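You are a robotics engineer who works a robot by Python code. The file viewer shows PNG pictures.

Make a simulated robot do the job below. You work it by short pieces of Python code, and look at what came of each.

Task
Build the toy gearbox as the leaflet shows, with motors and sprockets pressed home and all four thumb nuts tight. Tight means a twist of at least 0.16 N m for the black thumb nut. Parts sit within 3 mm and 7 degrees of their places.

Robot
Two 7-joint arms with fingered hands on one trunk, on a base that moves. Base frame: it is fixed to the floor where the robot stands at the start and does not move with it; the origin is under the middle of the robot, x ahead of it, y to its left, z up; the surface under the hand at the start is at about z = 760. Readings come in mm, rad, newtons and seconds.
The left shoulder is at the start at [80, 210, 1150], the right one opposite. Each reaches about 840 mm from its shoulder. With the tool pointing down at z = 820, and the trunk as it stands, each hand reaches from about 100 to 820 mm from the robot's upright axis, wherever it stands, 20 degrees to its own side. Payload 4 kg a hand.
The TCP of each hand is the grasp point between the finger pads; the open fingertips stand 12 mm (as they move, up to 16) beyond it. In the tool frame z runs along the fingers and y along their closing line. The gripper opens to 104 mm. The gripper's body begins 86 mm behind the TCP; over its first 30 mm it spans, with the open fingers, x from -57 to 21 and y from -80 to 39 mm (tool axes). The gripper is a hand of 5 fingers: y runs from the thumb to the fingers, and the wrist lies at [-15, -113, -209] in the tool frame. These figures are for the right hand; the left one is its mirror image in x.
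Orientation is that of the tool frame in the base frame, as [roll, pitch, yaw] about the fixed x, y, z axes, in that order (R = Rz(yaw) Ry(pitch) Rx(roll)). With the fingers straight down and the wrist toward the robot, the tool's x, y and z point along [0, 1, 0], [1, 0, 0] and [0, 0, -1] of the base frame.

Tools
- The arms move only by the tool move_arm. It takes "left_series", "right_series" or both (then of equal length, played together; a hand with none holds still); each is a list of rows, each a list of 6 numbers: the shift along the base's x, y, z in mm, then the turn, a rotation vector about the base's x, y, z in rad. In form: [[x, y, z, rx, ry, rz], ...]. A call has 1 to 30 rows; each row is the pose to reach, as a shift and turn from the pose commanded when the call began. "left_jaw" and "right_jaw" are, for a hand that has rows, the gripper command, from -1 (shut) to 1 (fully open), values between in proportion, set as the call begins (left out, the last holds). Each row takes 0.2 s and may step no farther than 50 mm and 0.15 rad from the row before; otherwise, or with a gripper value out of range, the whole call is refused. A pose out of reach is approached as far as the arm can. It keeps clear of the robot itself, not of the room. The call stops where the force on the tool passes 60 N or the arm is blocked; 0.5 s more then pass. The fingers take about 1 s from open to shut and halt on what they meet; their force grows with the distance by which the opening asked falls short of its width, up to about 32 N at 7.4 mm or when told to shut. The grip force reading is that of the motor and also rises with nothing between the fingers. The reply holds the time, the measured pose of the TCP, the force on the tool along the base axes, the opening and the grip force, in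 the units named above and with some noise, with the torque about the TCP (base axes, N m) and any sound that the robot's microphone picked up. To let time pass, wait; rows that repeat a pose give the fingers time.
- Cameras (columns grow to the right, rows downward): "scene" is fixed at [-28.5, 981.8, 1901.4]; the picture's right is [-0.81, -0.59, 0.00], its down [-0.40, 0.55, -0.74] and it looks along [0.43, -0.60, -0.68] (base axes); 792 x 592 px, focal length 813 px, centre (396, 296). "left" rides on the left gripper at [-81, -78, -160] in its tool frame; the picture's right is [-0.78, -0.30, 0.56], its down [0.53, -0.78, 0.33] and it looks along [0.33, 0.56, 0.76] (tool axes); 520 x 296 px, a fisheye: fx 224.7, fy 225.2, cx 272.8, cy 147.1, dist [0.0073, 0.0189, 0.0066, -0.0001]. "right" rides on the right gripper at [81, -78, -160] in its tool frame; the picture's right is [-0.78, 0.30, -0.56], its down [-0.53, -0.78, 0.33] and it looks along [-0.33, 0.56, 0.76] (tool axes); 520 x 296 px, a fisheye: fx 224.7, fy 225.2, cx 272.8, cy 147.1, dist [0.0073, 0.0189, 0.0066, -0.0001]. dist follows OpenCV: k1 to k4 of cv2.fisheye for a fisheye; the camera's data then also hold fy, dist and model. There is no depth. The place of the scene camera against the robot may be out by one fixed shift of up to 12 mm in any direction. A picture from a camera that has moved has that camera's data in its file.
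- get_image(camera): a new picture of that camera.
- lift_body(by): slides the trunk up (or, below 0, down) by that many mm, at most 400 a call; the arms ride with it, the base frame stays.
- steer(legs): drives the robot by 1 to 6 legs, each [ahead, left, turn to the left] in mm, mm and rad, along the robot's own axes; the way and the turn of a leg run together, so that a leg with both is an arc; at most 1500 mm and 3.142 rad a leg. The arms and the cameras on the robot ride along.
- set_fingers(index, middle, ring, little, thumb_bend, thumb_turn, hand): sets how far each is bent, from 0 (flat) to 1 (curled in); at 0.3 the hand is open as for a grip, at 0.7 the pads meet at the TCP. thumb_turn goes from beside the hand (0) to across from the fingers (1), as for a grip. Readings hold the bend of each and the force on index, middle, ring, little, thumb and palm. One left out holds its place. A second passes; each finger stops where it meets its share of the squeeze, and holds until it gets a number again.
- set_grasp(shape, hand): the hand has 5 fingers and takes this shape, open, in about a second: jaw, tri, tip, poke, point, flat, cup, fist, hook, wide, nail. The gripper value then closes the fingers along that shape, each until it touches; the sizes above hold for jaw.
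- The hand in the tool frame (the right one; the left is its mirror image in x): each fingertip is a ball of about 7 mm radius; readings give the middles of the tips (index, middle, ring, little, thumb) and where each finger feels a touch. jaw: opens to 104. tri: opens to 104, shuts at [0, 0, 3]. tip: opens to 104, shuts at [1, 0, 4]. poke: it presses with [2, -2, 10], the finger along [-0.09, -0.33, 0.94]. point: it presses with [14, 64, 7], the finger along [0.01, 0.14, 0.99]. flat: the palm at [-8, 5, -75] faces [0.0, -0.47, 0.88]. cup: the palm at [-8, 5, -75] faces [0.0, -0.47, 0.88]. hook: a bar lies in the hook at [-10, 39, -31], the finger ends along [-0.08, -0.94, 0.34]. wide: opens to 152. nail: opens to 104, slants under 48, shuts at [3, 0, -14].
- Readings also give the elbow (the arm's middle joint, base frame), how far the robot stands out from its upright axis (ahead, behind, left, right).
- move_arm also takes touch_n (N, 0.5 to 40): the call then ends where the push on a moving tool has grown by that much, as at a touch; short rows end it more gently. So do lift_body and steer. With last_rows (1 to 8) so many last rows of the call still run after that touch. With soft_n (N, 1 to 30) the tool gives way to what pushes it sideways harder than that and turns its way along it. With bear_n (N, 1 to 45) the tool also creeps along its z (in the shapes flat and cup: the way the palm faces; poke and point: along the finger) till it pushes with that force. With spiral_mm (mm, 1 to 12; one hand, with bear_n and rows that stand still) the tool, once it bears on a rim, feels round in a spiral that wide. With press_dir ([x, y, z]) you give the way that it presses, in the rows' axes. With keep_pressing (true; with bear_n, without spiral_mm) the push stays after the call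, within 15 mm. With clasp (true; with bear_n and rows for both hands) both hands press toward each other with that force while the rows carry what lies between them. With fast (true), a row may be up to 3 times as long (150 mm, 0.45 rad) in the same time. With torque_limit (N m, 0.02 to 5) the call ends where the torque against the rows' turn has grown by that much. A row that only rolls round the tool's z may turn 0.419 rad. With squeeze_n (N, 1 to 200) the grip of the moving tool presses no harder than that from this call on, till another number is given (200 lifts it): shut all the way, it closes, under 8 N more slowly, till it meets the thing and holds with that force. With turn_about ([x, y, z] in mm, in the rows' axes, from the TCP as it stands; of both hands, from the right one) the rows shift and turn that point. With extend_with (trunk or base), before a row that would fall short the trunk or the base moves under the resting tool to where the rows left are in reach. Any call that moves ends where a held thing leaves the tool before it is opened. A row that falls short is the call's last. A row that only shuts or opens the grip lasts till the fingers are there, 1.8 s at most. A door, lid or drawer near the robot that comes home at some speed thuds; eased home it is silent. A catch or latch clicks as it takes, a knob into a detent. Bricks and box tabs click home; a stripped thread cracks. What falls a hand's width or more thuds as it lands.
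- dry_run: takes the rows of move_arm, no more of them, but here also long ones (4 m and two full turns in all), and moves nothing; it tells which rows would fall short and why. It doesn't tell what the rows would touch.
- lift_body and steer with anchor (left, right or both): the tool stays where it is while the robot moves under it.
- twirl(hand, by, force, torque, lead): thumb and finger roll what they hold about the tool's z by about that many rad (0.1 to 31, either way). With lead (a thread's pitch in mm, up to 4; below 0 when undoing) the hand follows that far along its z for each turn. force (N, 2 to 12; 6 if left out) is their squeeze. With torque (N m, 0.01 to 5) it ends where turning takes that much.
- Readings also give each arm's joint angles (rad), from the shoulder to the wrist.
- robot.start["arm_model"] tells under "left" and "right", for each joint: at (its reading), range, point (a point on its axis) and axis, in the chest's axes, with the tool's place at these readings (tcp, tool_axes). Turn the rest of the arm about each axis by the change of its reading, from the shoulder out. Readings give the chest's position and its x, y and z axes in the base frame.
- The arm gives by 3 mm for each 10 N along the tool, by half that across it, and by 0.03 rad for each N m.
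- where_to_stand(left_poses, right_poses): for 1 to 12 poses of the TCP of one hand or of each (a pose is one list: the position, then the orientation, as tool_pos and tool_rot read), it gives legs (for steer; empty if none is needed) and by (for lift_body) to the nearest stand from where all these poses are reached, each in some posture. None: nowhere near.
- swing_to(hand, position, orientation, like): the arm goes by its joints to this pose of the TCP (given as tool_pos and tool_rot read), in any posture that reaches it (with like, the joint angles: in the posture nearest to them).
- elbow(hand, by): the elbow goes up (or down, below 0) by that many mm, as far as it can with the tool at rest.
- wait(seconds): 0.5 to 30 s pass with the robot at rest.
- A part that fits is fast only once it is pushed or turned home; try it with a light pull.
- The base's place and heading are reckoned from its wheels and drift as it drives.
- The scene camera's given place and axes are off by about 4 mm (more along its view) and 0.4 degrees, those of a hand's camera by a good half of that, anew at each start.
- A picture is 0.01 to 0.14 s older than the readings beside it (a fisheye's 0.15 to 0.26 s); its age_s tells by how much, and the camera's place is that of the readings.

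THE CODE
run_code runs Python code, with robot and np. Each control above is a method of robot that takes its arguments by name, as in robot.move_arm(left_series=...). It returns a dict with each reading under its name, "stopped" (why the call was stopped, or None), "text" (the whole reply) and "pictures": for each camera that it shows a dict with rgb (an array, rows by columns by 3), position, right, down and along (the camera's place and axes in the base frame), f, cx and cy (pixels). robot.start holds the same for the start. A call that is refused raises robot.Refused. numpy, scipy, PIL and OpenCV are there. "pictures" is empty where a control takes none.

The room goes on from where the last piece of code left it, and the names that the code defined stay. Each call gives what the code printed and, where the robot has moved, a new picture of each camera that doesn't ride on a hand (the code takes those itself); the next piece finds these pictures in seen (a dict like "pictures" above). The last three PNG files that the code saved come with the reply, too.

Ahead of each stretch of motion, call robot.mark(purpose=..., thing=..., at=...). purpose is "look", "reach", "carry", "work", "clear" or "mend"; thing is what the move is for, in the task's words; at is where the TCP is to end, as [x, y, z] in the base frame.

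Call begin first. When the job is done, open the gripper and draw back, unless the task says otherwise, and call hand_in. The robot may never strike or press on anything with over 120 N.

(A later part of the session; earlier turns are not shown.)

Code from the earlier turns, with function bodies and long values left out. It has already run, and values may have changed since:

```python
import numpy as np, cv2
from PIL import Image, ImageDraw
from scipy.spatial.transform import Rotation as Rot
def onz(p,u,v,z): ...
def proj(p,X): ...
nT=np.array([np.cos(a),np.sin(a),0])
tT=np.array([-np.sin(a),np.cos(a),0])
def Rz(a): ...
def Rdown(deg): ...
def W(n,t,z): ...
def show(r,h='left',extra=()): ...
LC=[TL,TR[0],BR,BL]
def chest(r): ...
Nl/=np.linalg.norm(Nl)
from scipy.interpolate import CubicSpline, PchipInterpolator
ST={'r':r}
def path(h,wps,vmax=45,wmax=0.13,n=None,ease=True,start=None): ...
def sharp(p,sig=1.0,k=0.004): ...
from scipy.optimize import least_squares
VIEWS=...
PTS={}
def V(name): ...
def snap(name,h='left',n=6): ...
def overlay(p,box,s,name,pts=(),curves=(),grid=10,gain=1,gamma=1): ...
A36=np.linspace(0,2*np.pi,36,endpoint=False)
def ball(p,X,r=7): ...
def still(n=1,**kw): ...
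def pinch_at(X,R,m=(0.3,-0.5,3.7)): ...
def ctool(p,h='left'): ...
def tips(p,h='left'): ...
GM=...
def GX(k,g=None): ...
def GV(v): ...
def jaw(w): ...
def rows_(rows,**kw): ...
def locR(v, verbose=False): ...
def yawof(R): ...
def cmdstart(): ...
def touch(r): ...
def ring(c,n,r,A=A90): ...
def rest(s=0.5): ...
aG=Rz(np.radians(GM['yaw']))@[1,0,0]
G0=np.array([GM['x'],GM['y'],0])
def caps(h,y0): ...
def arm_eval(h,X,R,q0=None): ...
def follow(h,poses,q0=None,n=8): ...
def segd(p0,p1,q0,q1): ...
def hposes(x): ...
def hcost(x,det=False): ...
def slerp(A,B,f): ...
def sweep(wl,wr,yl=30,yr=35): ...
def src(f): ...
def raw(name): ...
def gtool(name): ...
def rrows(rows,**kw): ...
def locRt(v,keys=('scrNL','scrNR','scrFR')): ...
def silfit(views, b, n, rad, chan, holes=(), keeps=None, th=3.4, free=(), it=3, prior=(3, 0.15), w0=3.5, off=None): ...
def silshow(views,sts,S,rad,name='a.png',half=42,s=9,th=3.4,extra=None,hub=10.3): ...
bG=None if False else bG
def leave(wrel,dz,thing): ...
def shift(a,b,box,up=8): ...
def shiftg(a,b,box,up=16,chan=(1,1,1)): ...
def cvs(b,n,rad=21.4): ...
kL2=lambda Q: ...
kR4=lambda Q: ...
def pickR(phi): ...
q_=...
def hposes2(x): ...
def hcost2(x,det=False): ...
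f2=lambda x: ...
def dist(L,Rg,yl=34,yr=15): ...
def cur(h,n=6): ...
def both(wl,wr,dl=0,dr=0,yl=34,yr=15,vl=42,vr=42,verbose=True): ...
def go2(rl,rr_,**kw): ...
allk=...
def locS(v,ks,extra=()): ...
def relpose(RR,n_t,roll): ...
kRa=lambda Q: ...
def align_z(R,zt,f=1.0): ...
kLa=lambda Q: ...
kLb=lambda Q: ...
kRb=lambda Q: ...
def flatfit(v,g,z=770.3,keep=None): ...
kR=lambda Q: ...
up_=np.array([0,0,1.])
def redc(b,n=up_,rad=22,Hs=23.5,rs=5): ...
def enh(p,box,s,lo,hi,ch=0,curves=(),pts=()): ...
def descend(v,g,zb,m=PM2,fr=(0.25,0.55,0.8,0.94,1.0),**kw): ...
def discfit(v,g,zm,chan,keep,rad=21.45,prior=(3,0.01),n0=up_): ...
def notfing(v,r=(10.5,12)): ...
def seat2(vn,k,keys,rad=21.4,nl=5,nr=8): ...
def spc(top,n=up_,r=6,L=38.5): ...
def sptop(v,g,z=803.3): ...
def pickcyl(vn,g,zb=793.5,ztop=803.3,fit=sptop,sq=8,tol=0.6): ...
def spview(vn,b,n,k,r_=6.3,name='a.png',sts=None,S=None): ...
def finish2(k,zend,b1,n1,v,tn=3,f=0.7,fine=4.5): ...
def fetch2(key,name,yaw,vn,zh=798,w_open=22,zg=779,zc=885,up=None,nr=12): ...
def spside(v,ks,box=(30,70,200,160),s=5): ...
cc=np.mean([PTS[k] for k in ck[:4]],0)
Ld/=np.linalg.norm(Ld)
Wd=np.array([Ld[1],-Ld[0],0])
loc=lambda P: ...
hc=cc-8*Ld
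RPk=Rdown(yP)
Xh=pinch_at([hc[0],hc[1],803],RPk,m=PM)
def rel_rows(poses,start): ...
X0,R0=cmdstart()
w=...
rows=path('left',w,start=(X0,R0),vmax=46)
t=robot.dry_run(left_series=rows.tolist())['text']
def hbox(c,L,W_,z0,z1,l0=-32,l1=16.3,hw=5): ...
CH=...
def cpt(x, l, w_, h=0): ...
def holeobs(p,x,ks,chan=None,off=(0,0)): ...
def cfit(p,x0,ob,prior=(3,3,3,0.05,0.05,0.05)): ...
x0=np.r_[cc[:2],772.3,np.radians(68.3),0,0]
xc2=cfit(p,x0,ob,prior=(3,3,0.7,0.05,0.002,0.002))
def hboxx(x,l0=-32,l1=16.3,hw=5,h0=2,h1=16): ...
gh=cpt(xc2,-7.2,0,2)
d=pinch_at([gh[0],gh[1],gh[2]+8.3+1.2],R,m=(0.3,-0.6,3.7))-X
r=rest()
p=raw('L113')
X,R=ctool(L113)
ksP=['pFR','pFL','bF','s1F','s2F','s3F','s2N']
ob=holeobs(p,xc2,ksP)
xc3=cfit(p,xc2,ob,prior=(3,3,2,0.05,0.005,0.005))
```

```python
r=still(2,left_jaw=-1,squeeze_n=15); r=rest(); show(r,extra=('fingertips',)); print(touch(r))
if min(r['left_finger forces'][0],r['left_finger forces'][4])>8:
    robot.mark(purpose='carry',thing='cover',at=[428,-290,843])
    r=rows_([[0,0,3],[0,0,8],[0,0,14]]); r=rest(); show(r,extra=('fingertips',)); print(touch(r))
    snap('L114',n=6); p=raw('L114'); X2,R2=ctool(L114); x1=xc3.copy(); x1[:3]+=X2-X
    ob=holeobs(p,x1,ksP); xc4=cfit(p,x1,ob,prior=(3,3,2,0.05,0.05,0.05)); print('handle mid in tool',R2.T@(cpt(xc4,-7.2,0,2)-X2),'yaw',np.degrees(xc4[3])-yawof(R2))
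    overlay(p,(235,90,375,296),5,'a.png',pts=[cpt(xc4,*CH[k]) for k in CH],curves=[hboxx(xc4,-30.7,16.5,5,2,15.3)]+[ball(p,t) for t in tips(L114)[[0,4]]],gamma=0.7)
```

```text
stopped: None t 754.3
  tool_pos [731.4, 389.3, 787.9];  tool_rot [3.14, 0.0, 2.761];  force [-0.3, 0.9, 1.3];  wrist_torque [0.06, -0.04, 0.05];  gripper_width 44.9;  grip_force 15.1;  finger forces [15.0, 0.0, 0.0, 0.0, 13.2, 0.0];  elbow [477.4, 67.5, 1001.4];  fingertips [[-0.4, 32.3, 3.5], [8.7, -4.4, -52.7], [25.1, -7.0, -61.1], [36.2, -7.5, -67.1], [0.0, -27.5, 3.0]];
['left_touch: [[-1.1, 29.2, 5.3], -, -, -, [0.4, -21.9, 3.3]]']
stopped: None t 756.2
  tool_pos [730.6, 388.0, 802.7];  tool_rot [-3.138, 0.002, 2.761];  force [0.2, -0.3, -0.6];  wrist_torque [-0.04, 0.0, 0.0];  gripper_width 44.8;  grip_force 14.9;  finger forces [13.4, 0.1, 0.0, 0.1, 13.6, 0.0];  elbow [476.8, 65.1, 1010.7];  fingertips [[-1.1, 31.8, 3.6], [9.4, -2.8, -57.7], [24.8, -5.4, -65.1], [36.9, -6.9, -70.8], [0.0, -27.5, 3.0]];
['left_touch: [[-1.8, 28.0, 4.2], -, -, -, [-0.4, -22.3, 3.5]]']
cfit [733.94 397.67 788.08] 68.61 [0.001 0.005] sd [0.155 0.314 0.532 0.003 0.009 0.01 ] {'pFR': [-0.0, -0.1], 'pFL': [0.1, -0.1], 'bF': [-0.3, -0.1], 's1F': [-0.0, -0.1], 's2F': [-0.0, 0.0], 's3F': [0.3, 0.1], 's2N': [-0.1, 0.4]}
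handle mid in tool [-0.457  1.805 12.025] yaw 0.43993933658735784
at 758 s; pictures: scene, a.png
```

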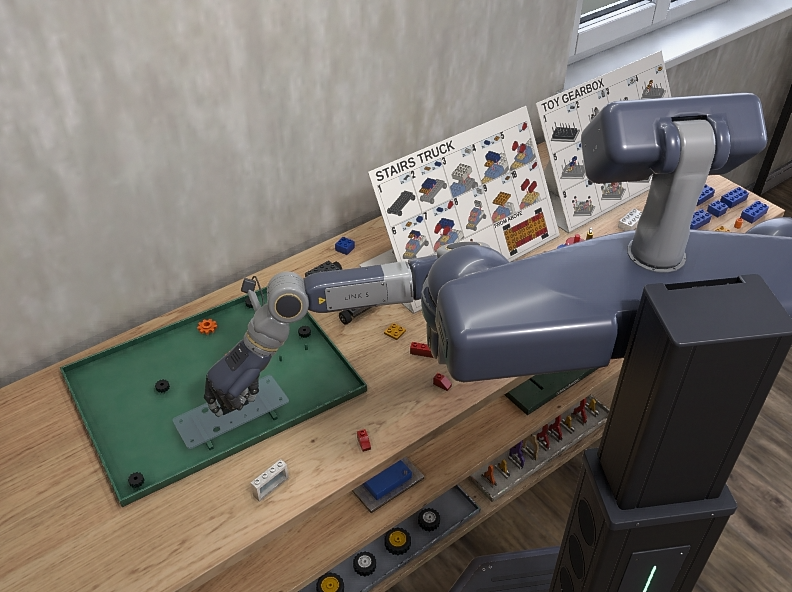

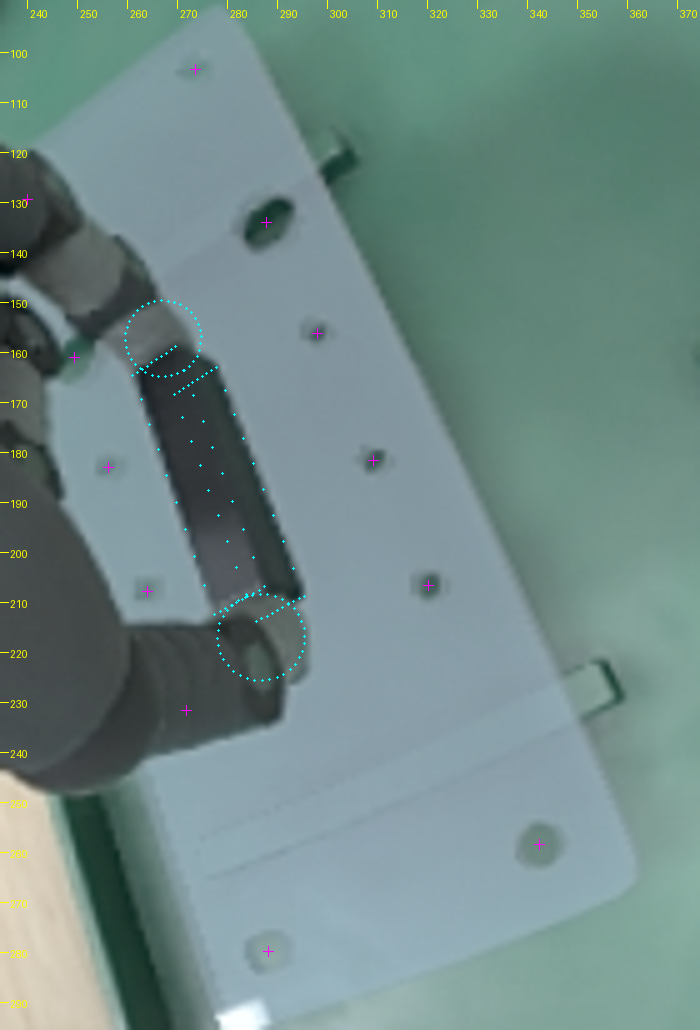

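```python
X0,R0=cur('left'); CT=R2.T@(xc4[:3]-X2); print(CT)
Re=Rdown(GM['yaw']-90-0.44); Xe=np.r_[G0[:2],843.6+5+2]-Re@CT; print(Xe)
w=[(X0+[0,0,35],R0),(W(545,480,878),Rdown(48)),(W(490,270,888),Rdown(-12)),(W(480,50,888),Rdown(-72)),(Xe+[2,25,20],Rdown(GM['yaw']-87)),(Xe+[0,0,12],Re),(Xe,Re)]
def path_yaw(wps,start,vmax=42,wmax=0.125):
    X0,R0=start; y=np.unwrap(np.radians([yawof(R0)]+[yawof(R) for _,R in wps])); Xs=np.array([X0]+[x for x,_ in wps])
    seg=np.maximum(np.linalg.norm(np.diff(Xs,axis=0),axis=1)/vmax,np.abs(np.diff(y))/wmax); s=np.r_[0,np.cumsum(np.maximum(seg,1e-3))]; f=PchipInterpolator(s,np.c_[Xs-X0,y-y[0]])
    D=f(np.linspace(0,s[-1],500)); d=np.diff(D,axis=0); L=np.r_[0,np.cumsum(np.maximum(np.linalg.norm(d[:,:3],axis=1)/vmax,np.abs(d[:,3])/wmax)+1e-9)]
    N=int(np.ceil(L[-1]+2.3)); w=np.ones(N); w[0]=.35; w[1]=.7; w[-1]=.15; w[-2]=.4; w[-3]=.75; D=f(np.interp(np.cumsum(w)/w.sum()*L[-1],L,np.linspace(0,s[-1],500)))
    return np.c_[D[:,:3],np.zeros((N,2)),D[:,3]]
rows=path_yaw(w,(X0,R0),vmax=45,wmax=0.135); print(len(rows))
cor=np.array([CT+[sx*38,sy*96,2] for sx in (-1,1) for sy in (-1,1)])
for b_ in rows:
    R=Rz(b_[5])@R0; P=X0+b_[:3]+cor@R.T; m=P@tT<200
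    print((X0+b_[:3]).round(),round(yawof(R)),'leaflet',round(((P[m]-LC[3])@Nl).min()) if m.any() else '-','hand',round(((X0+b_[:3]+caps('left',30)[0]@R.T-LC[3])@Nl-caps('left',30)[1]).min()),end=' | ')
print(robot.dry_run(left_series=rows.tolist())['text'][:200])
```

```text
[-0.394  9.006 14.022]
[ 428.562 -288.682  864.622]
27
[730. 389. 818.] 68 leaflet - hand 37 | [727. 385. 847.] 67 leaflet - hand 53 | [700. 355. 865.] 60 leaflet - hand 74 | [673. 323. 875.] 53 leaflet - hand 89 | [651. 295. 879.] 45 leaflet - hand 99 | [633. 269. 881.] 37 leaflet - hand 105 | [617. 245. 883.] 30 leaflet - hand 111 | [602. 222. 885.] 22 leaflet - hand 116 | [588. 199. 886.] 14 leaflet - hand 121 | [575. 177. 887.] 7 leaflet - hand 125 | [563. 154. 888.] -1 leaflet - hand 128 | [551. 131. 888.] -9 leaflet - hand 131 | [540. 106. 888.] -16 leaflet - hand 134 | [530.  82. 888.] -24 leaflet 77 hand 136 | [521.  58. 888.] -32 leaflet 85 hand 138 | [513.  34. 888.] -39 leaflet 69 hand 140 | [504.   9. 888.] -47 leaflet 71 hand 142 | [496. -18. 888.] -55 leaflet 75 hand 145 | [487. -47. 888.] -62 leaflet 79 hand 147 | [477. -79. 888.] -70 leaflet 86 hand 149 | [ 466. -116.  888.] -78 leaflet 93 hand 150 | [ 453. -159.  888.] -85 leaflet 101 hand 151 | [ 442. -202.  887.] -92 leaflet 109 hand 150 | [ 433. -245.  885.] -98 leaflet 114 hand 148 | [ 429. -278.  882.] -103 leaflet 114 hand 143 | [ 429. -289.  871.] -104 leaflet 109 hand 136 | [ 429. -289.  865.] -104 leaflet 105 hand 132 | every row is in reach
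left fingertips at the last pose, as now bent (base frame): [[420.0, -320.0, 859.0], [438.0, -288.0, 921.0], [454.0, -291.0, 929.0], [466.0, -293.0, 934.0], [435.0, -263.0, 860.0
at 762 s; pictures: scene
```

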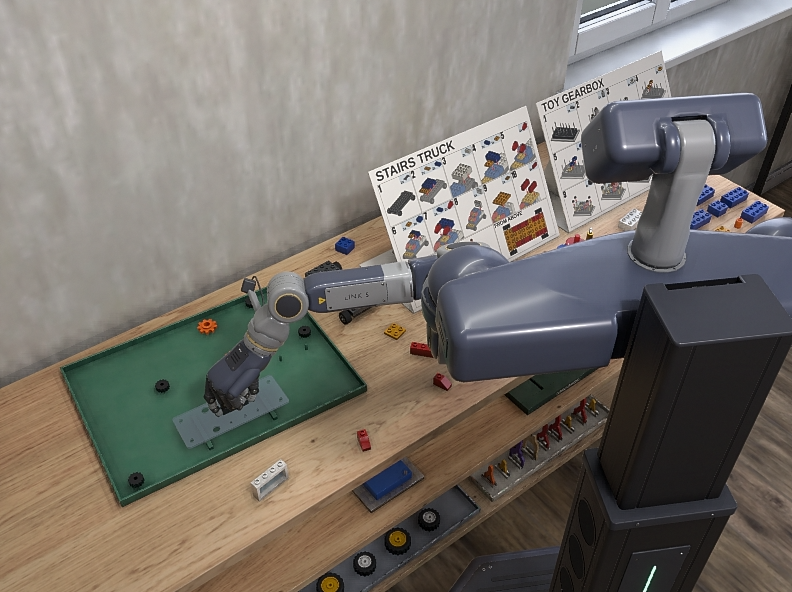

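```python
print((LC@tT).round(),(LC@nT).round(),LC[:,2].round()); tmax=(LC@tT).max()
C_,Rc_=chest(ST['r']); SH=np.array([335,293,1148.])
w=[(X0+[0,0,35],R0),(W(615,520,878),Rdown(40)),(W(620,400,888),Rdown(-20)),(W(575,250,888),Rdown(-68)),(W(520,60,888),Rdown(-97)),(Xe+[4,25,20],Rdown(GM['yaw']-90)),(Xe+[0,0,12],Re),(Xe,Re)]
rows=path_yaw(w,(X0,R0),vmax=46,wmax=0.142); print(len(rows))
edge=np.array([CT+[sx*38,sy*96,2] for sx in (-1,1) for sy in np.linspace(-1,1,9)]); Pc,Rr_=caps('left',30); q_=None; out=[]
for b_ in rows:
    R=Rz(b_[5])@R0; X=X0+b_[:3]; P=np.vstack([X+edge@R.T,X+Pc@R.T]); rr=np.r_[np.zeros(len(edge)),Rr_]
    dl=np.hypot(np.maximum((P-LC[3])@Nl,0),np.maximum(P@tT-tmax,0))-rr; q_,e,mg,pts=arm_eval('left',X,R,q_)
    out.append([*X,yawof(R),dl.min(),np.linalg.norm(X+R@[15,-113,-209]-SH),mg*100,*pts[3]])
print(np.round(out)); print(robot.dry_run(left_series=rows.tolist())['text'][:100])
```

```text
Traceback (most recent call last):
  File "code199", line 2, in <module>
    print((LC@tT).round(),(LC@nT).round(),LC[:,2].round()); tmax=(LC@tT).max()
                                          ~~^^^^^
TypeError: list indices must be integers or slices, not tuple
at 762 s; pictures: none, as the robot has not moved
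```

```python
LCa=np.array(LC); print((LCa@tT).round(),(LCa@nT).round(),LCa[:,2].round()); tmax=(LCa@tT).max()
SH=np.array([335,293,1148.])
w=[(X0+[0,0,35],R0),(W(615,520,878),Rdown(40)),(W(620,400,888),Rdown(-20)),(W(575,250,888),Rdown(-68)),(W(520,60,888),Rdown(-97)),(Xe+[4,25,20],Rdown(GM['yaw']-90)),(Xe+[0,0,12],Re),(Xe,Re)]
rows=path_yaw(w,(X0,R0),vmax=46,wmax=0.142); print(len(rows))
edge=np.array([CT+[sx*38,sy*96,2] for sx in (-1,1) for sy in np.linspace(-1,1,9)]); Pc,Rr_=caps('left',30); q_=None; out=[]
for b_ in rows:
    R=Rz(b_[5])@R0; X=X0+b_[:3]; P=np.vstack([X+edge@R.T,X+Pc@R.T]); rr=np.r_[np.zeros(len(edge)),Rr_]
    dl=np.hypot(np.maximum((P-LC[3])@Nl,0),np.maximum(P@tT-tmax,0))-rr; q_,e,mg,pts=arm_eval('left',X,R,q_)
    out.append([*X,yawof(R),dl.min(),np.linalg.norm(X+R@[15,-113,-209]-SH),mg*100,*pts[3]])
print(np.round(out)); print(robot.dry_run(left_series=rows.tolist())['text'][:100])
```

```text
[-285. -682. -674. -277.] [755. 752. 602. 606.] [1022. 1022.  761.  761.]
30
[[ 730.  389.  818.   68.  709.  361.   84.  479.   62. 1017.]
 [ 731.  386.  849.   67.  710.  350.   79.  482.   57. 1031.]
 [ 733.  367.  864.   59.  702.  336.   74.  472.   47. 1039.]
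 [ 736.  348.  872.   51.  694.  326.   70.  462.   40. 1043.]
 [ 737.  329.  877.   43.  679.  317.   66.  453.   35. 1045.]
 [ 737.  312.  880.   34.  661.  308.   63.  445.   32. 1046.]
 [ 735.  297.  882.   26.  647.  300.   60.  440.   30. 1044.]
 [ 733.  282.  884.   18.  637.  293.   57.  435.   29. 1042.]
 [ 729.  267.  885.   10.  629.  287.   55.  433.   29. 1040.]
 [ 724.  253.  887.    2.  623.  282.   53.  431.   29. 1037.]
 [ 719.  237.  887.   -6.  618.  279.   52.  429.   30. 1034.]
 [ 713.  221.  888.  -14.  614.  278.   52.  427.   30. 1032.]
 [ 706.  203.  888.  -22.  610.  279.   48.  424.   30. 1030.]
 [ 698.  185.  888.  -30.  591.  280.   41.  419.   30. 1027.]
 [ 686.  166.  888.  -38.  557.  280.   33.  412.   29. 1025.]
 [ 671.  145.  888.  -46.  522.  279.   27.  402.   27. 1022.]
 [ 655.  123.  888.  -54.  487.  280.   21.  388.   25. 1019.]
 [ 637.   98.  888.  -62.  451.  281.   16.  371.   24. 1017.]
 [ 616.   67.  888.  -70.  414.  286.   14.  349.   22. 1015.]
 [ 593.   33.  888.  -78.  376.  294.   13.  324.   22. 1015.]
 [ 568.   -5.  888.  -86.  340.  307.   14.  298.   24. 1016.]
 [ 543.  -44.  888.  -92.  305.  323.   18.  275.   27. 1019.]
 [ 520.  -83.  888.  -96.  262.  343.   23.  256.   30. 1023.]
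 [ 497. -122.  888.  -99.  223.  366.   31.  241.   33. 1028.]
 [ 475. -162.  888. -101.  188.  392.   39.  230.   34. 1033.]
 [ 454. -202.  887. -102.  159.  422.   48.  226.   33. 1040.]
 [ 438. -245.  885. -103.  134.  458.   58.  232.   28. 1048.]
 [ 430. -278.  883. -104.  119.  488.   65.  244.   21. 1054.]
 [ 429. -289.  871. -104.  110.  500.   70.  250.   20. 1052.]
 [ 429. -289.  865. -104.  107.  501.   71.  251.   21. 1049.]]
every row is in reach
left fingertips at the last pose, as now bent (base frame): [[420.0, -320.0, 8
at 764 s; pictures: scene
```

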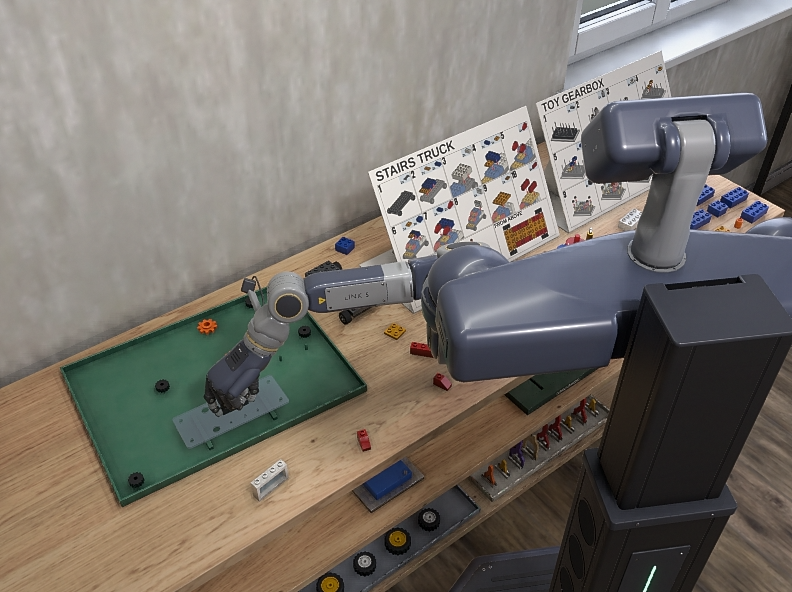

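```python
P=onz(V('S0'),414.5,311,760); print(P,P@nT,P@tT,(P-LC[3])@Nl); tmax=P@tT+10; out=[]
for b_ in rows:
    R=Rz(b_[5])@R0; X=X0+b_[:3]; P=np.vstack([X+edge@R.T,X+Pc@R.T]); rr=np.r_[np.zeros(len(edge)),Rr_]
    out.append((np.hypot(np.maximum((P-LC[3])@Nl,0),np.maximum(P@tT-tmax,0))-rr).min())
print(np.round(out))
```

```text
[634.099 -22.71  760.   ] 614.4368126070945 158.31934565408517 -4.831262191228969
[290. 296. 285. 265. 248. 235. 227. 223. 222. 224. 227. 210. 179. 145. 111.  77.  45.  39.  12.  26.  47.  66.  82.  94. 105. 114. 118. 115. 109. 105.]
at 764 s; pictures: none, as the robot has not moved
```

```python
w=[(X0+[0,0,35],R0),(W(610,525,878),Rdown(38)),(W(595,410,888),Rdown(-24)),(W(535,250,888),Rdown(-74)),(W(505,60,888),Rdown(-98)),(Xe+[4,25,20],Rdown(GM['yaw']-90)),(Xe+[0,0,12],Re),(Xe,Re)]
rows=path_yaw(w,(X0,R0),vmax=47,wmax=0.143); print(len(rows)); out=[]; q_=None
for b_ in rows:
    R=Rz(b_[5])@R0; X=X0+b_[:3]; P=np.vstack([X+edge@R.T,X+Pc@R.T]); rr=np.r_[np.zeros(len(edge)),Rr_]; q_,e,mg,pts=arm_eval('left',X,R,q_)
    out.append([(np.hypot(np.maximum((P-LC[3])@Nl,0),np.maximum(P@tT-tmax,0))-rr).min(),np.linalg.norm(X+R@[15,-113,-209]-SH),pts[3][2]])
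print(np.min(out,0)); t=robot.dry_run(left_series=rows.tolist())['text']; print(t[:60])
if t.startswith('every') and np.min(out,0)[0]>40 and len(rows)<=30:
    r=rows_(rows); print(r['stopped']); r=rest(); show(r,extra=('fingertips','joint angles')); print(touch(r))
    snap('L115',n=8); snap('R115','right',12); locR('R115'); p=raw('L115'); X,R=ctool(L115)
    xg=np.r_[X+R@CT,np.radians(yawof(R)+0.44),0,0]
    overlay(p,(215,75,395,296),5,'a.png',pts=[GX(k) for k in allk],curves=[ring(cpt(xg,*CH[k]),up_,{'p':3.6,'b':6,'s':2.5}[k[0]],A36[::3]) for k in CH],gamma=0.8)
    pe=np.array([cpt(xg,l,w_,h) for h in (-2,2) for l,w_ in [(l,s*38) for l in np.linspace(-96,96,25) for s in (-1,1)]+[(s*96,w_) for w_ in np.linspace(-38,38,10) for s in (-1,1)]])
    overlay(sharp(GV('R115'),1.0,0.01),(15,45,215,145),7,'b.png',curves=[pe],gamma=0.8)
```

```text
30
[  46.755  251.433 1004.281]
every row is in reach
left fingertips at the last pose, as n
None
stopped: None t 774.2
  tool_pos [429.3, -291.8, 863.4];  tool_rot [-3.137, 0.002, -0.247];  force [0.0, 0.6, -0.8];  wrist_torque [0.0, 0.02, -0.02];  gripper_width 45.0;  grip_force 15.1;  finger forces [13.4, 0.0, 0.0, 0.1, 13.3, 0.1];  elbow [244.9, 9.9, 1088.4];  fingertips [[-1.1, 31.8, 3.6], [9.4, -2.8, -57.7], [24.7, -3.5, -66.2], [36.7, -4.1, -71.0], [-0.9, -27.0, 3.1]];  joint angles [-1.023, 1.393, 1.534, 1.049, -0.812, -1.216, -1.166];
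['left_touch: [[-0.9, 27.5, 3.9], -, -, -, [-1.0, -21.5, 2.6]]']
at 781 s; pictures: scene, a.png, b.png
```

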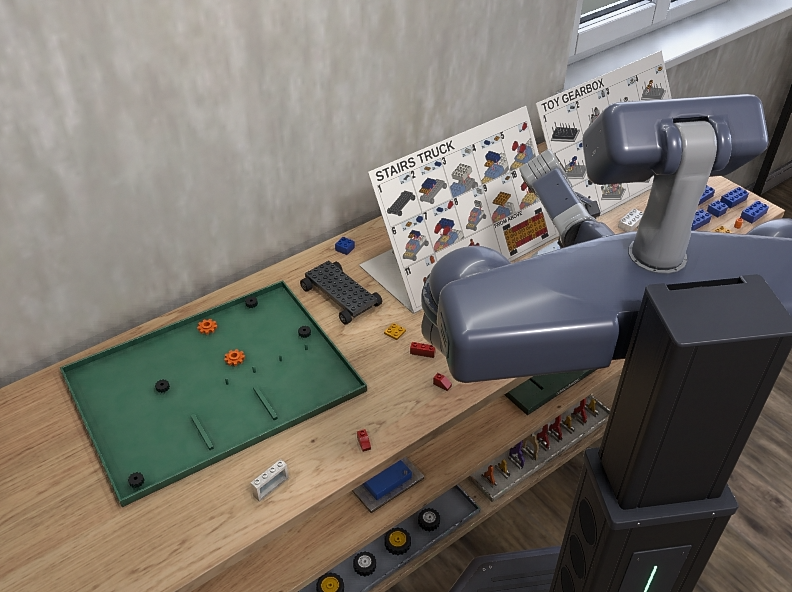

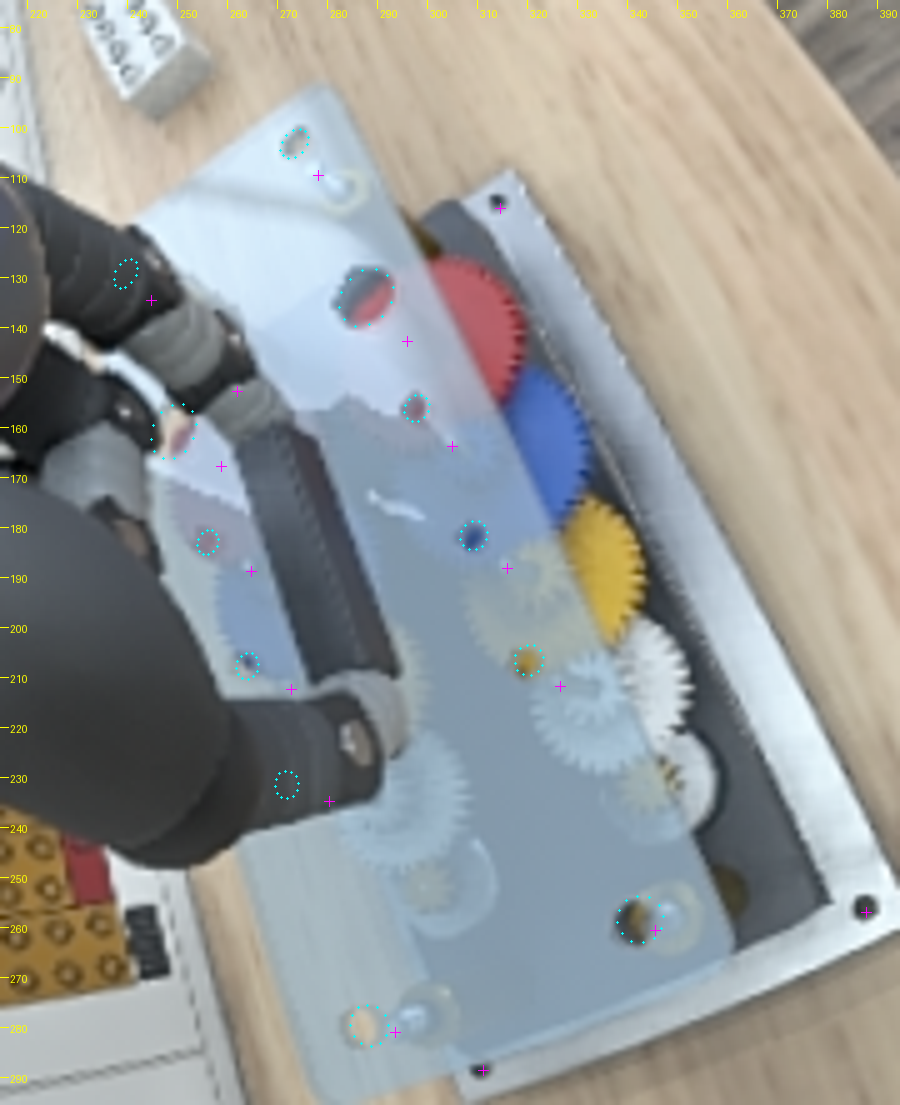

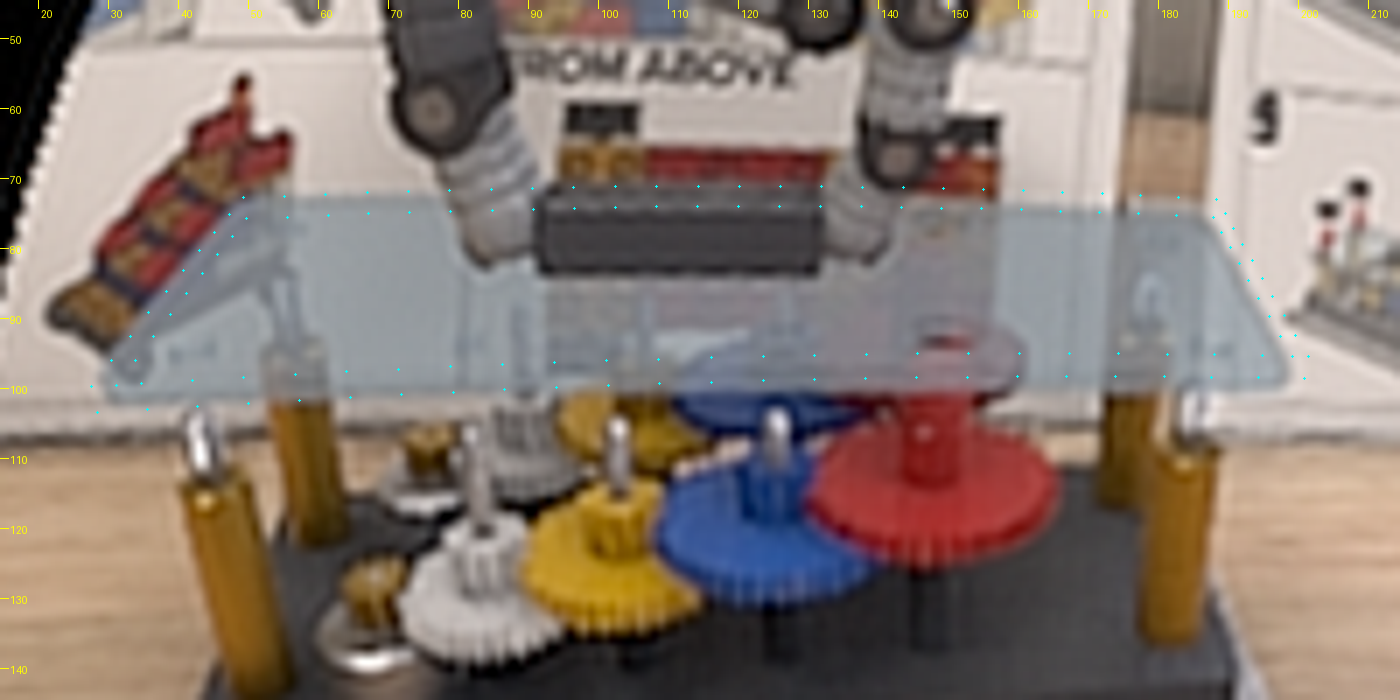

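```python
locS('L115',['scrNR','scrNL','scrFL']); p=GV('L115'); T,R=gtool('L115'); print(T)
xg=np.r_[T+R@CT,np.radians(yawof(R)+0.44),0,0]; ksG=['pFR','pNR','pFL','bF','s1F','s2F','s3F','s2N']
ob=holeobs(p,xg,ksG); print({k:v.round(1).tolist() for k,v in ob.items()}); xg1=cfit(p,xg,ob,prior=(2,2,1.0,0.03,0.03,0.03))
def cshow(p,x,name,boxes=((262,92,302,132),(270,120,310,165),(325,242,365,277),(272,262,312,296),(295,170,335,215)),s=9):
    ims=[overlay(p,b_,s,None,pts=[GX(k) for k in allk if k[:3]!='scr'],curves=[ring(cpt(x,*CH[k]),up_,{'p':3.6,'b':6,'s':2.5}[k[0]],A36[::2]) for k in CH],gamma=1,grid=5) for b_ in boxes]
    im=Image.new('RGB',(1100,820)); [im.paste(a_,((i%3)*365,(i//3)*410)) for i,a_ in enumerate(ims)]; im.save(name)
cshow(p,xg1,'a.png')
def cerr(x):
    for k,g_ in (('pFR','postNL'),('pNR','postFL'),('pFL','postNR'),('pNL','postFR')):
        d=cpt(x,*CH[k],-2)-GX(g_); print(g_,'a %.2f b %.2f z %.1f'%(d@aG,d@bG,d[2]),end=' | ')
    print()
cerr(xg1)
def pedge(x): return np.array([cpt(x,l,w_,h) for h in (-2,2) for l,w_ in [(l,s*38) for l in np.linspace(-92,92,25) for s in (-1,1)]+[(s*95,w_) for w_ in np.linspace(-34,34,10) for s in (-1,1)]])
overlay(sharp(GV('R115'),1.0,0.01),(15,55,215,125),7,'b.png',curves=[pedge(xg1),hboxx(xg1,-30.7,16.5,5,2,15.3)],pts=[GX(k) for k in allk],gamma=0.8)
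```

```text
scrNR [-0.7 -1.3] 2.3 0.13; scrNL [-0.3 -0.9] 2.7 0.08; scrFL [-0.7  0.2] 1.9 0.25; [0.8  1.16 0.9 ]
[ 427.189 -290.247  862.26 ]
{'pFR': [341.0, 259.2], 'pNR': [286.6, 280.1], 'pFL': [273.8, 102.7], 'bF': [287.8, 133.6], 's1F': [319.6, 207.3], 's2F': [309.0, 181.9], 's3F': [296.8, 156.7], 's2N': [264.5, 206.7]}
cfit [ 424.73 -298.9   848.56] -104.47 [0.003 0.004] sd [0.18  0.282 0.509 0.003 0.009 0.014] {'pFR': [0.0, 0.2], 'pNR': [0.2, -0.5], 'pFL': [0.1, 0.0], 'bF': [0.0, 0.2], 's1F': [-0.1, -0.2], 's2F': [-0.2, 0.1], 's3F': [0.9, -0.4], 's2N': [-1.1, 0.8]}
postNL a 0.09 b -1.47 z 6.7 | postFL a 0.17 b -2.04 z 6.5 | postNR a -1.81 b -1.63 z 6.4 | postFR a -1.74 b -2.20 z 6.2 |
at 781 s; pictures: a.png, b.png
```

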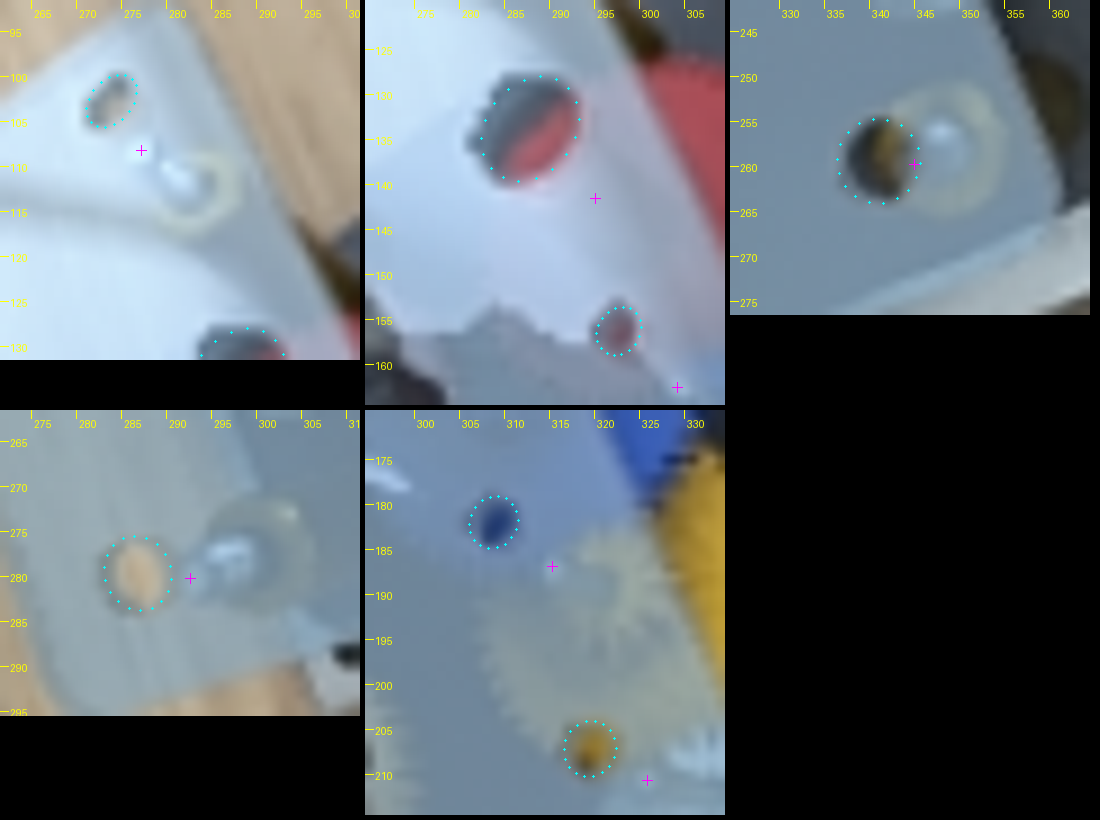

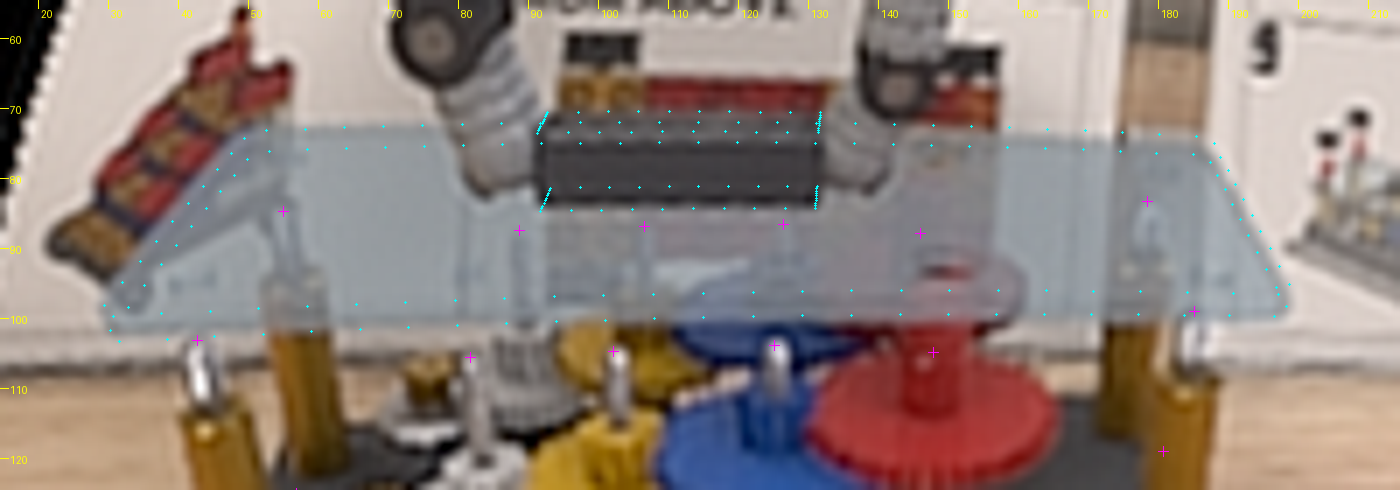

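```python
xg1[4:]=0.008*aG[:2]
print([round(cpt(xg1,*CH[k])[2],1) for k in ('pFR','pFL')])
def cmove(x,T,zs,**kw):
    Rc=Rot.from_rotvec([x[4],x[5],0]).as_matrix()@Rz(x[3]); Q=Rz(np.radians(GM['yaw']-90))@Rc.T; rv=Rot.from_matrix(Q).as_rotvec()
    d=np.r_[G0[:2],x[2]]+Q@(T-x[:3])-T; print('corr',d.round(2),rv.round(4))
    return rows_([np.r_[d-[0,0,z],rv] for z in zs],**kw)
dz=xg1[2]-2-(GM['zb']+38); print(dz)
zs=[0,0.2,0.5]+list(np.arange(1.5,dz+0.6,1.2))
r=cmove(xg1,T,zs,touch_n=3); show(r,extra=('fingertips',)); print(touch(r)); r=rest(); print(r['left_force'],r['left_wrist_torque'],r['left_tool_pos'])
def clook(vn):
    snap('L'+vn,n=6); snap('R'+vn,'right',10); locR('R'+vn); locS('L'+vn,['scrNR','scrNL']); p=GV('L'+vn); T,R=gtool('L'+vn)
    x=np.r_[T+R@CT,np.radians(yawof(R)+CY),0,0]; cerr(x)
    im1=overlay(p,(235,85,375,296),4,None,pts=[GX(k) for k in allk],curves=[ring(cpt(x,*CH[k]),up_,{'p':3.6,'b':6,'s':2.5}[k[0]],A36[::3]) for k in CH],gamma=1)
    im2=overlay(sharp(GV('R'+vn),1.0,0.01),(20,60,210,150),5,None,curves=[pedge(x)],gamma=0.8)
    im=Image.new('RGB',(1510,844)); im.paste(im1,(0,0)); im.paste(im2,(560,0)); im.save('a.png'); return x,T,R
CT=R.T@(xg1[:3]-T); CY=np.degrees(xg1[3])-yawof(R); print(CT,CY)
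x,T,R=clook('116')
```

```text
[np.float64(849.2), np.float64(847.9)]
19.439772762611142
corr [ 1.16  1.72 -0.07] [-0.008  0.002  0.011]
stopped: stopped in row 12 (left hand): the force on the tool changed by as much as was asked; the commanded pose now lies on the row's line, as far along as the tool got t 785.5
  tool_pos [430.3, -288.3, 853.9];  tool_rot [3.138, 0.002, -0.241];  force [-1.8, -1.9, -1.8];  wrist_torque [0.01, -0.01, -0.09];  gripper_width 43.9;  grip_force 14.9;  finger forces [15.1, 0.1, 0.0, 0.0, 12.6, 0.0];  elbow [241.9, 12.2, 1081.1];  fingertips [[-0.4, 31.5, 4.3], [9.4, -2.8, -57.7], [24.7, -3.5, -66.2], [36.7, -4.1, -71.0], [-0.9, -27.0, 3.1]];
  >> left joints allow a turn about the tool's z of: [0.873, -2.094]
  >> stopped in row 12 (left hand): the force on the tool changed by as much as was asked; the commanded pose now lies on the row's line, as far along as the tool got
['left_touch: [[-0.2, 28.6, 4.0], -, -, -, [-1.0, -21.7, 2.9]]']
[-1.2, -1.8, -1.3] [0.04, -0.02, -0.11] [430.4, -288.2, 853.9]
[-0.193  9.089 13.635] -0.30777664439781915
scrNR [-1.4 -0.6] 2.5 0.14; scrNL [-1.5 -0.6] 2.8 0.06; [ 1.36  0.55 -0.22]
postNL a 0.27 b 1.19 z -1.9 | postFL a 0.35 b 0.93 z -1.9 | postNR a -0.61 b 1.03 z -1.9 | postFR a -0.53 b 0.76 z -1.9 |
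at 791 s; pictures: scene, a.png
```

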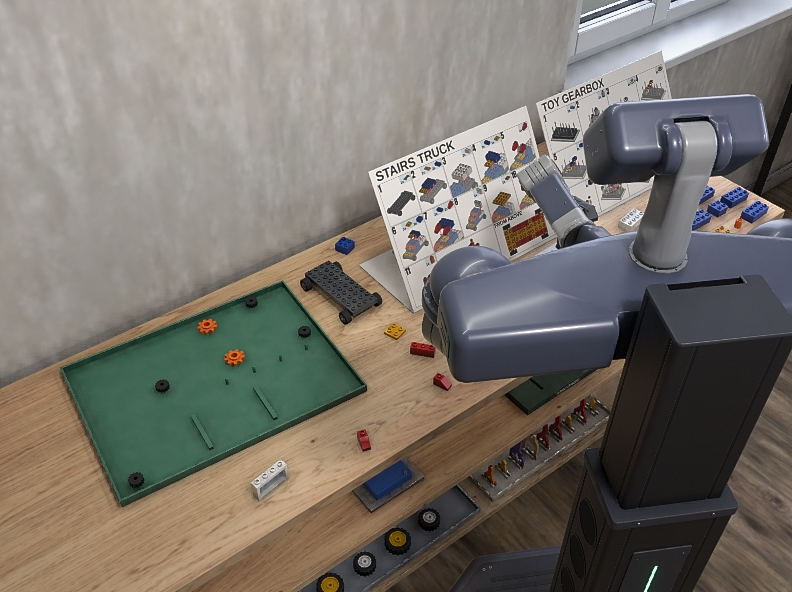

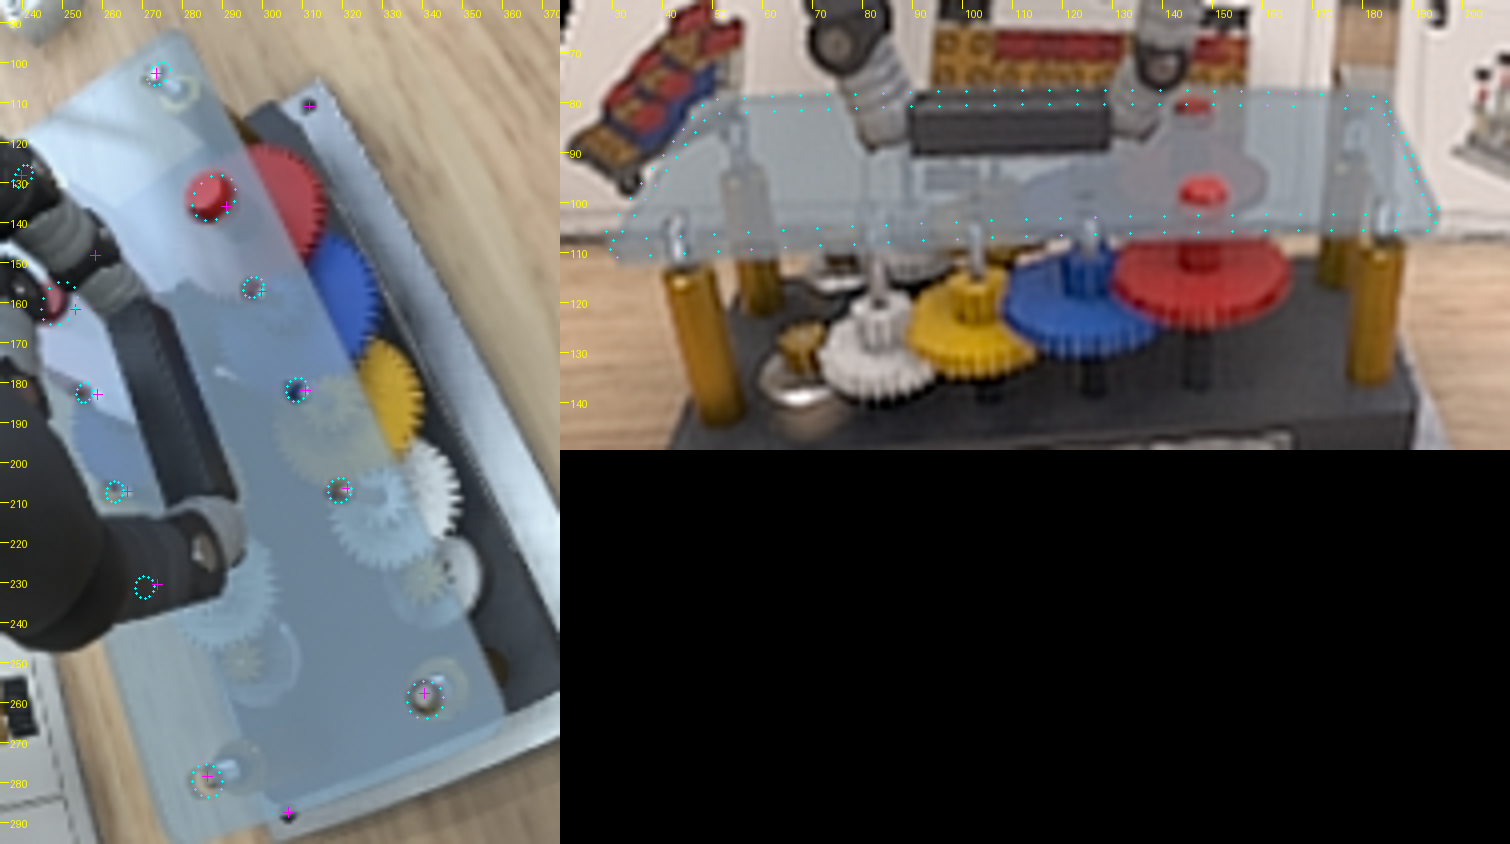

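```python
d=-0.9*bG-0.25*aG; dz=x[2]-2-(GM['zb']+38); print(dz)
zs=[0,0.3]+list(np.arange(1.2,dz+0.8,1.1))
r=rows_([np.r_[d-[0,0,z],0,0,-0.002] for z in zs],touch_n=5); show(r,extra=('fingertips',)); print(touch(r)); r=rest(); print(r['left_force'],r['left_wrist_torque'],r['left_tool_pos'])
x,T,R=clook('117')
```

```text
11.12190696687992
stopped: None t 796.0
  tool_pos [429.6, -288.9, 844.5];  tool_rot [3.138, 0.003, -0.237];  force [-1.2, -0.4, 0.1];  wrist_torque [0.05, 0.0, 0.0];  gripper_width 44.0;  grip_force 14.5;  finger forces [15.0, 0.1, 0.1, 0.0, 14.0, 0.0];  elbow [241.3, 13.9, 1078.1];  fingertips [[-1.0, 32.4, 3.9], [9.4, -2.8, -57.7], [24.7, -3.5, -66.2], [36.7, -4.1, -71.0], [-0.9, -27.0, 3.1]];
  >> left joints allow a turn about the tool's z of: [0.873, -1.92]
['left_touch: [[-1.1, 28.5, 4.5], -, -, -, [-1.1, -22.2, 4.3]]']
[-1.2, -1.5, 0.7] [0.07, -0.02, 0.0] [429.6, -288.9, 844.5]
scrNR [-1.  -0.2] 2.4 0.18; scrNL [-0.9 -0.6] 2.7 0.07; [ 0.7   0.38 -0.44]
postNL a -0.36 b 1.00 z -11.6 | postFL a -0.28 b 0.91 z -11.6 | postNR a -0.66 b 0.83 z -11.6 | postFR a -0.58 b 0.74 z -11.6 |
at 802 s; pictures: scene, a.png
```

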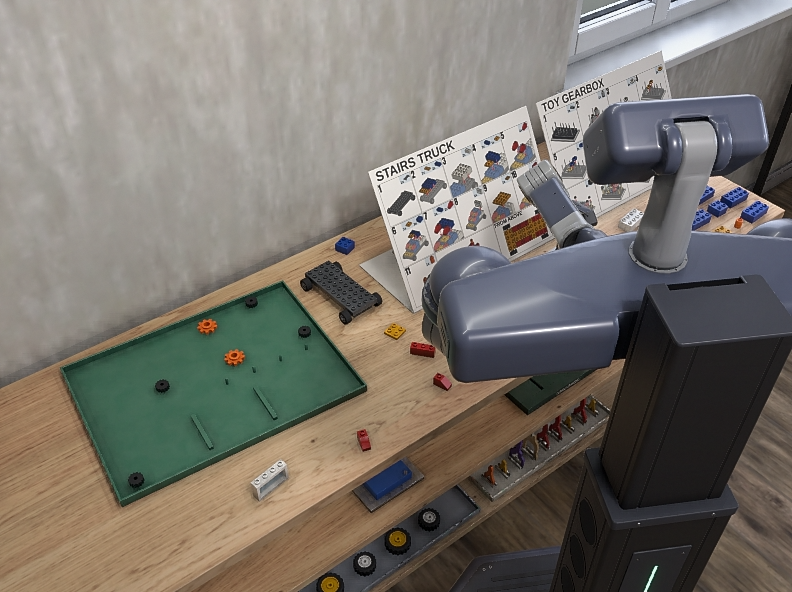

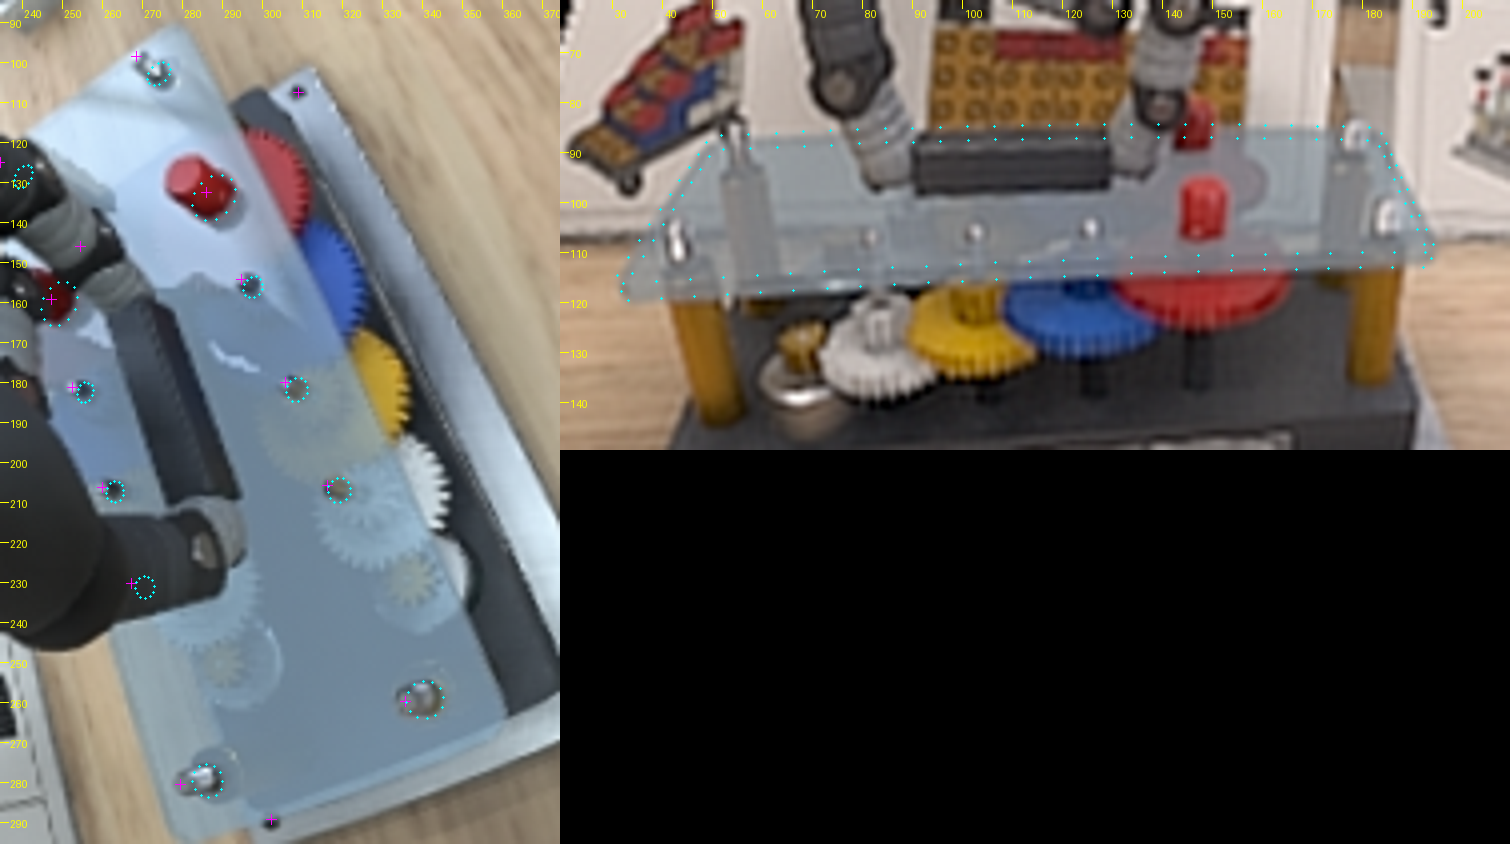

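```python
def best(key,n=4):
    out=[]
    for v in VIEWS:
        if VIEWS[v][1]=='left':
            p=raw(v); d=PTS[key]-p['position']; uv=proj(p,PTS[key])
            if d@p['along']>0 and 20<uv[0]<500 and 15<uv[1]<280 and np.hypot(uv[0]-272,uv[1]-147)<235 and not (uv[0]<270 and uv[1]>100+ (220-uv[0])*0.5*(uv[0]<220)): out.append((np.linalg.norm(d),v,uv,-d[2]/np.linalg.norm(d)))
    return sorted(out,key=lambda t:t[0])
ims=[]
for key in ('nutA','nutC','sprA','sprB'):
    o=best(key); sel=o[:2]+sorted([t for t in o if t[0]<330],key=lambda t:t[3])[:2]; print(key,[(t[1],round(t[0]),round(t[3],2)) for t in sel])
    for t in sel:
        u,v=np.round(t[2]).astype(int); h=22 if key[0]=='n' else 30; ims.append(overlay(raw(t[1]),(u-h+3,v-h,u+h+3,v+h),6,None,gamma=0.55 if key[0]=='n' else 0.9,grid=0).resize((330,330)))
im=Image.new('RGB',(1320,1320)); [im.paste(a_,((i%4)*330,(i//4)*330)) for i,a_ in enumerate(ims)]; im.save('a.png')
```

```text
nutA [('L20', 174, np.float64(0.88)), ('L21', 174, np.float64(0.88)), ('L34', 263, np.float64(0.59)), ('L35', 263, np.float64(0.59))]
nutC [('L63', 158, np.float64(0.99)), ('L62', 158, np.float64(0.99)), ('L113', 241, np.float64(0.68)), ('L114', 251, np.float64(0.71))]
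sprA [('L90', 163, np.float64(0.98)), ('L89', 163, np.float64(0.98)), ('L106', 256, np.float64(0.79)), ('L109b', 216, np.float64(0.81))]
sprB [('L47', 179, np.float64(0.87)), ('L48', 179, np.float64(0.87)), ('L106c', 306, np.float64(0.57)), ('L106b', 306, np.float64(0.57))]
at 802 s; pictures: a.png
```

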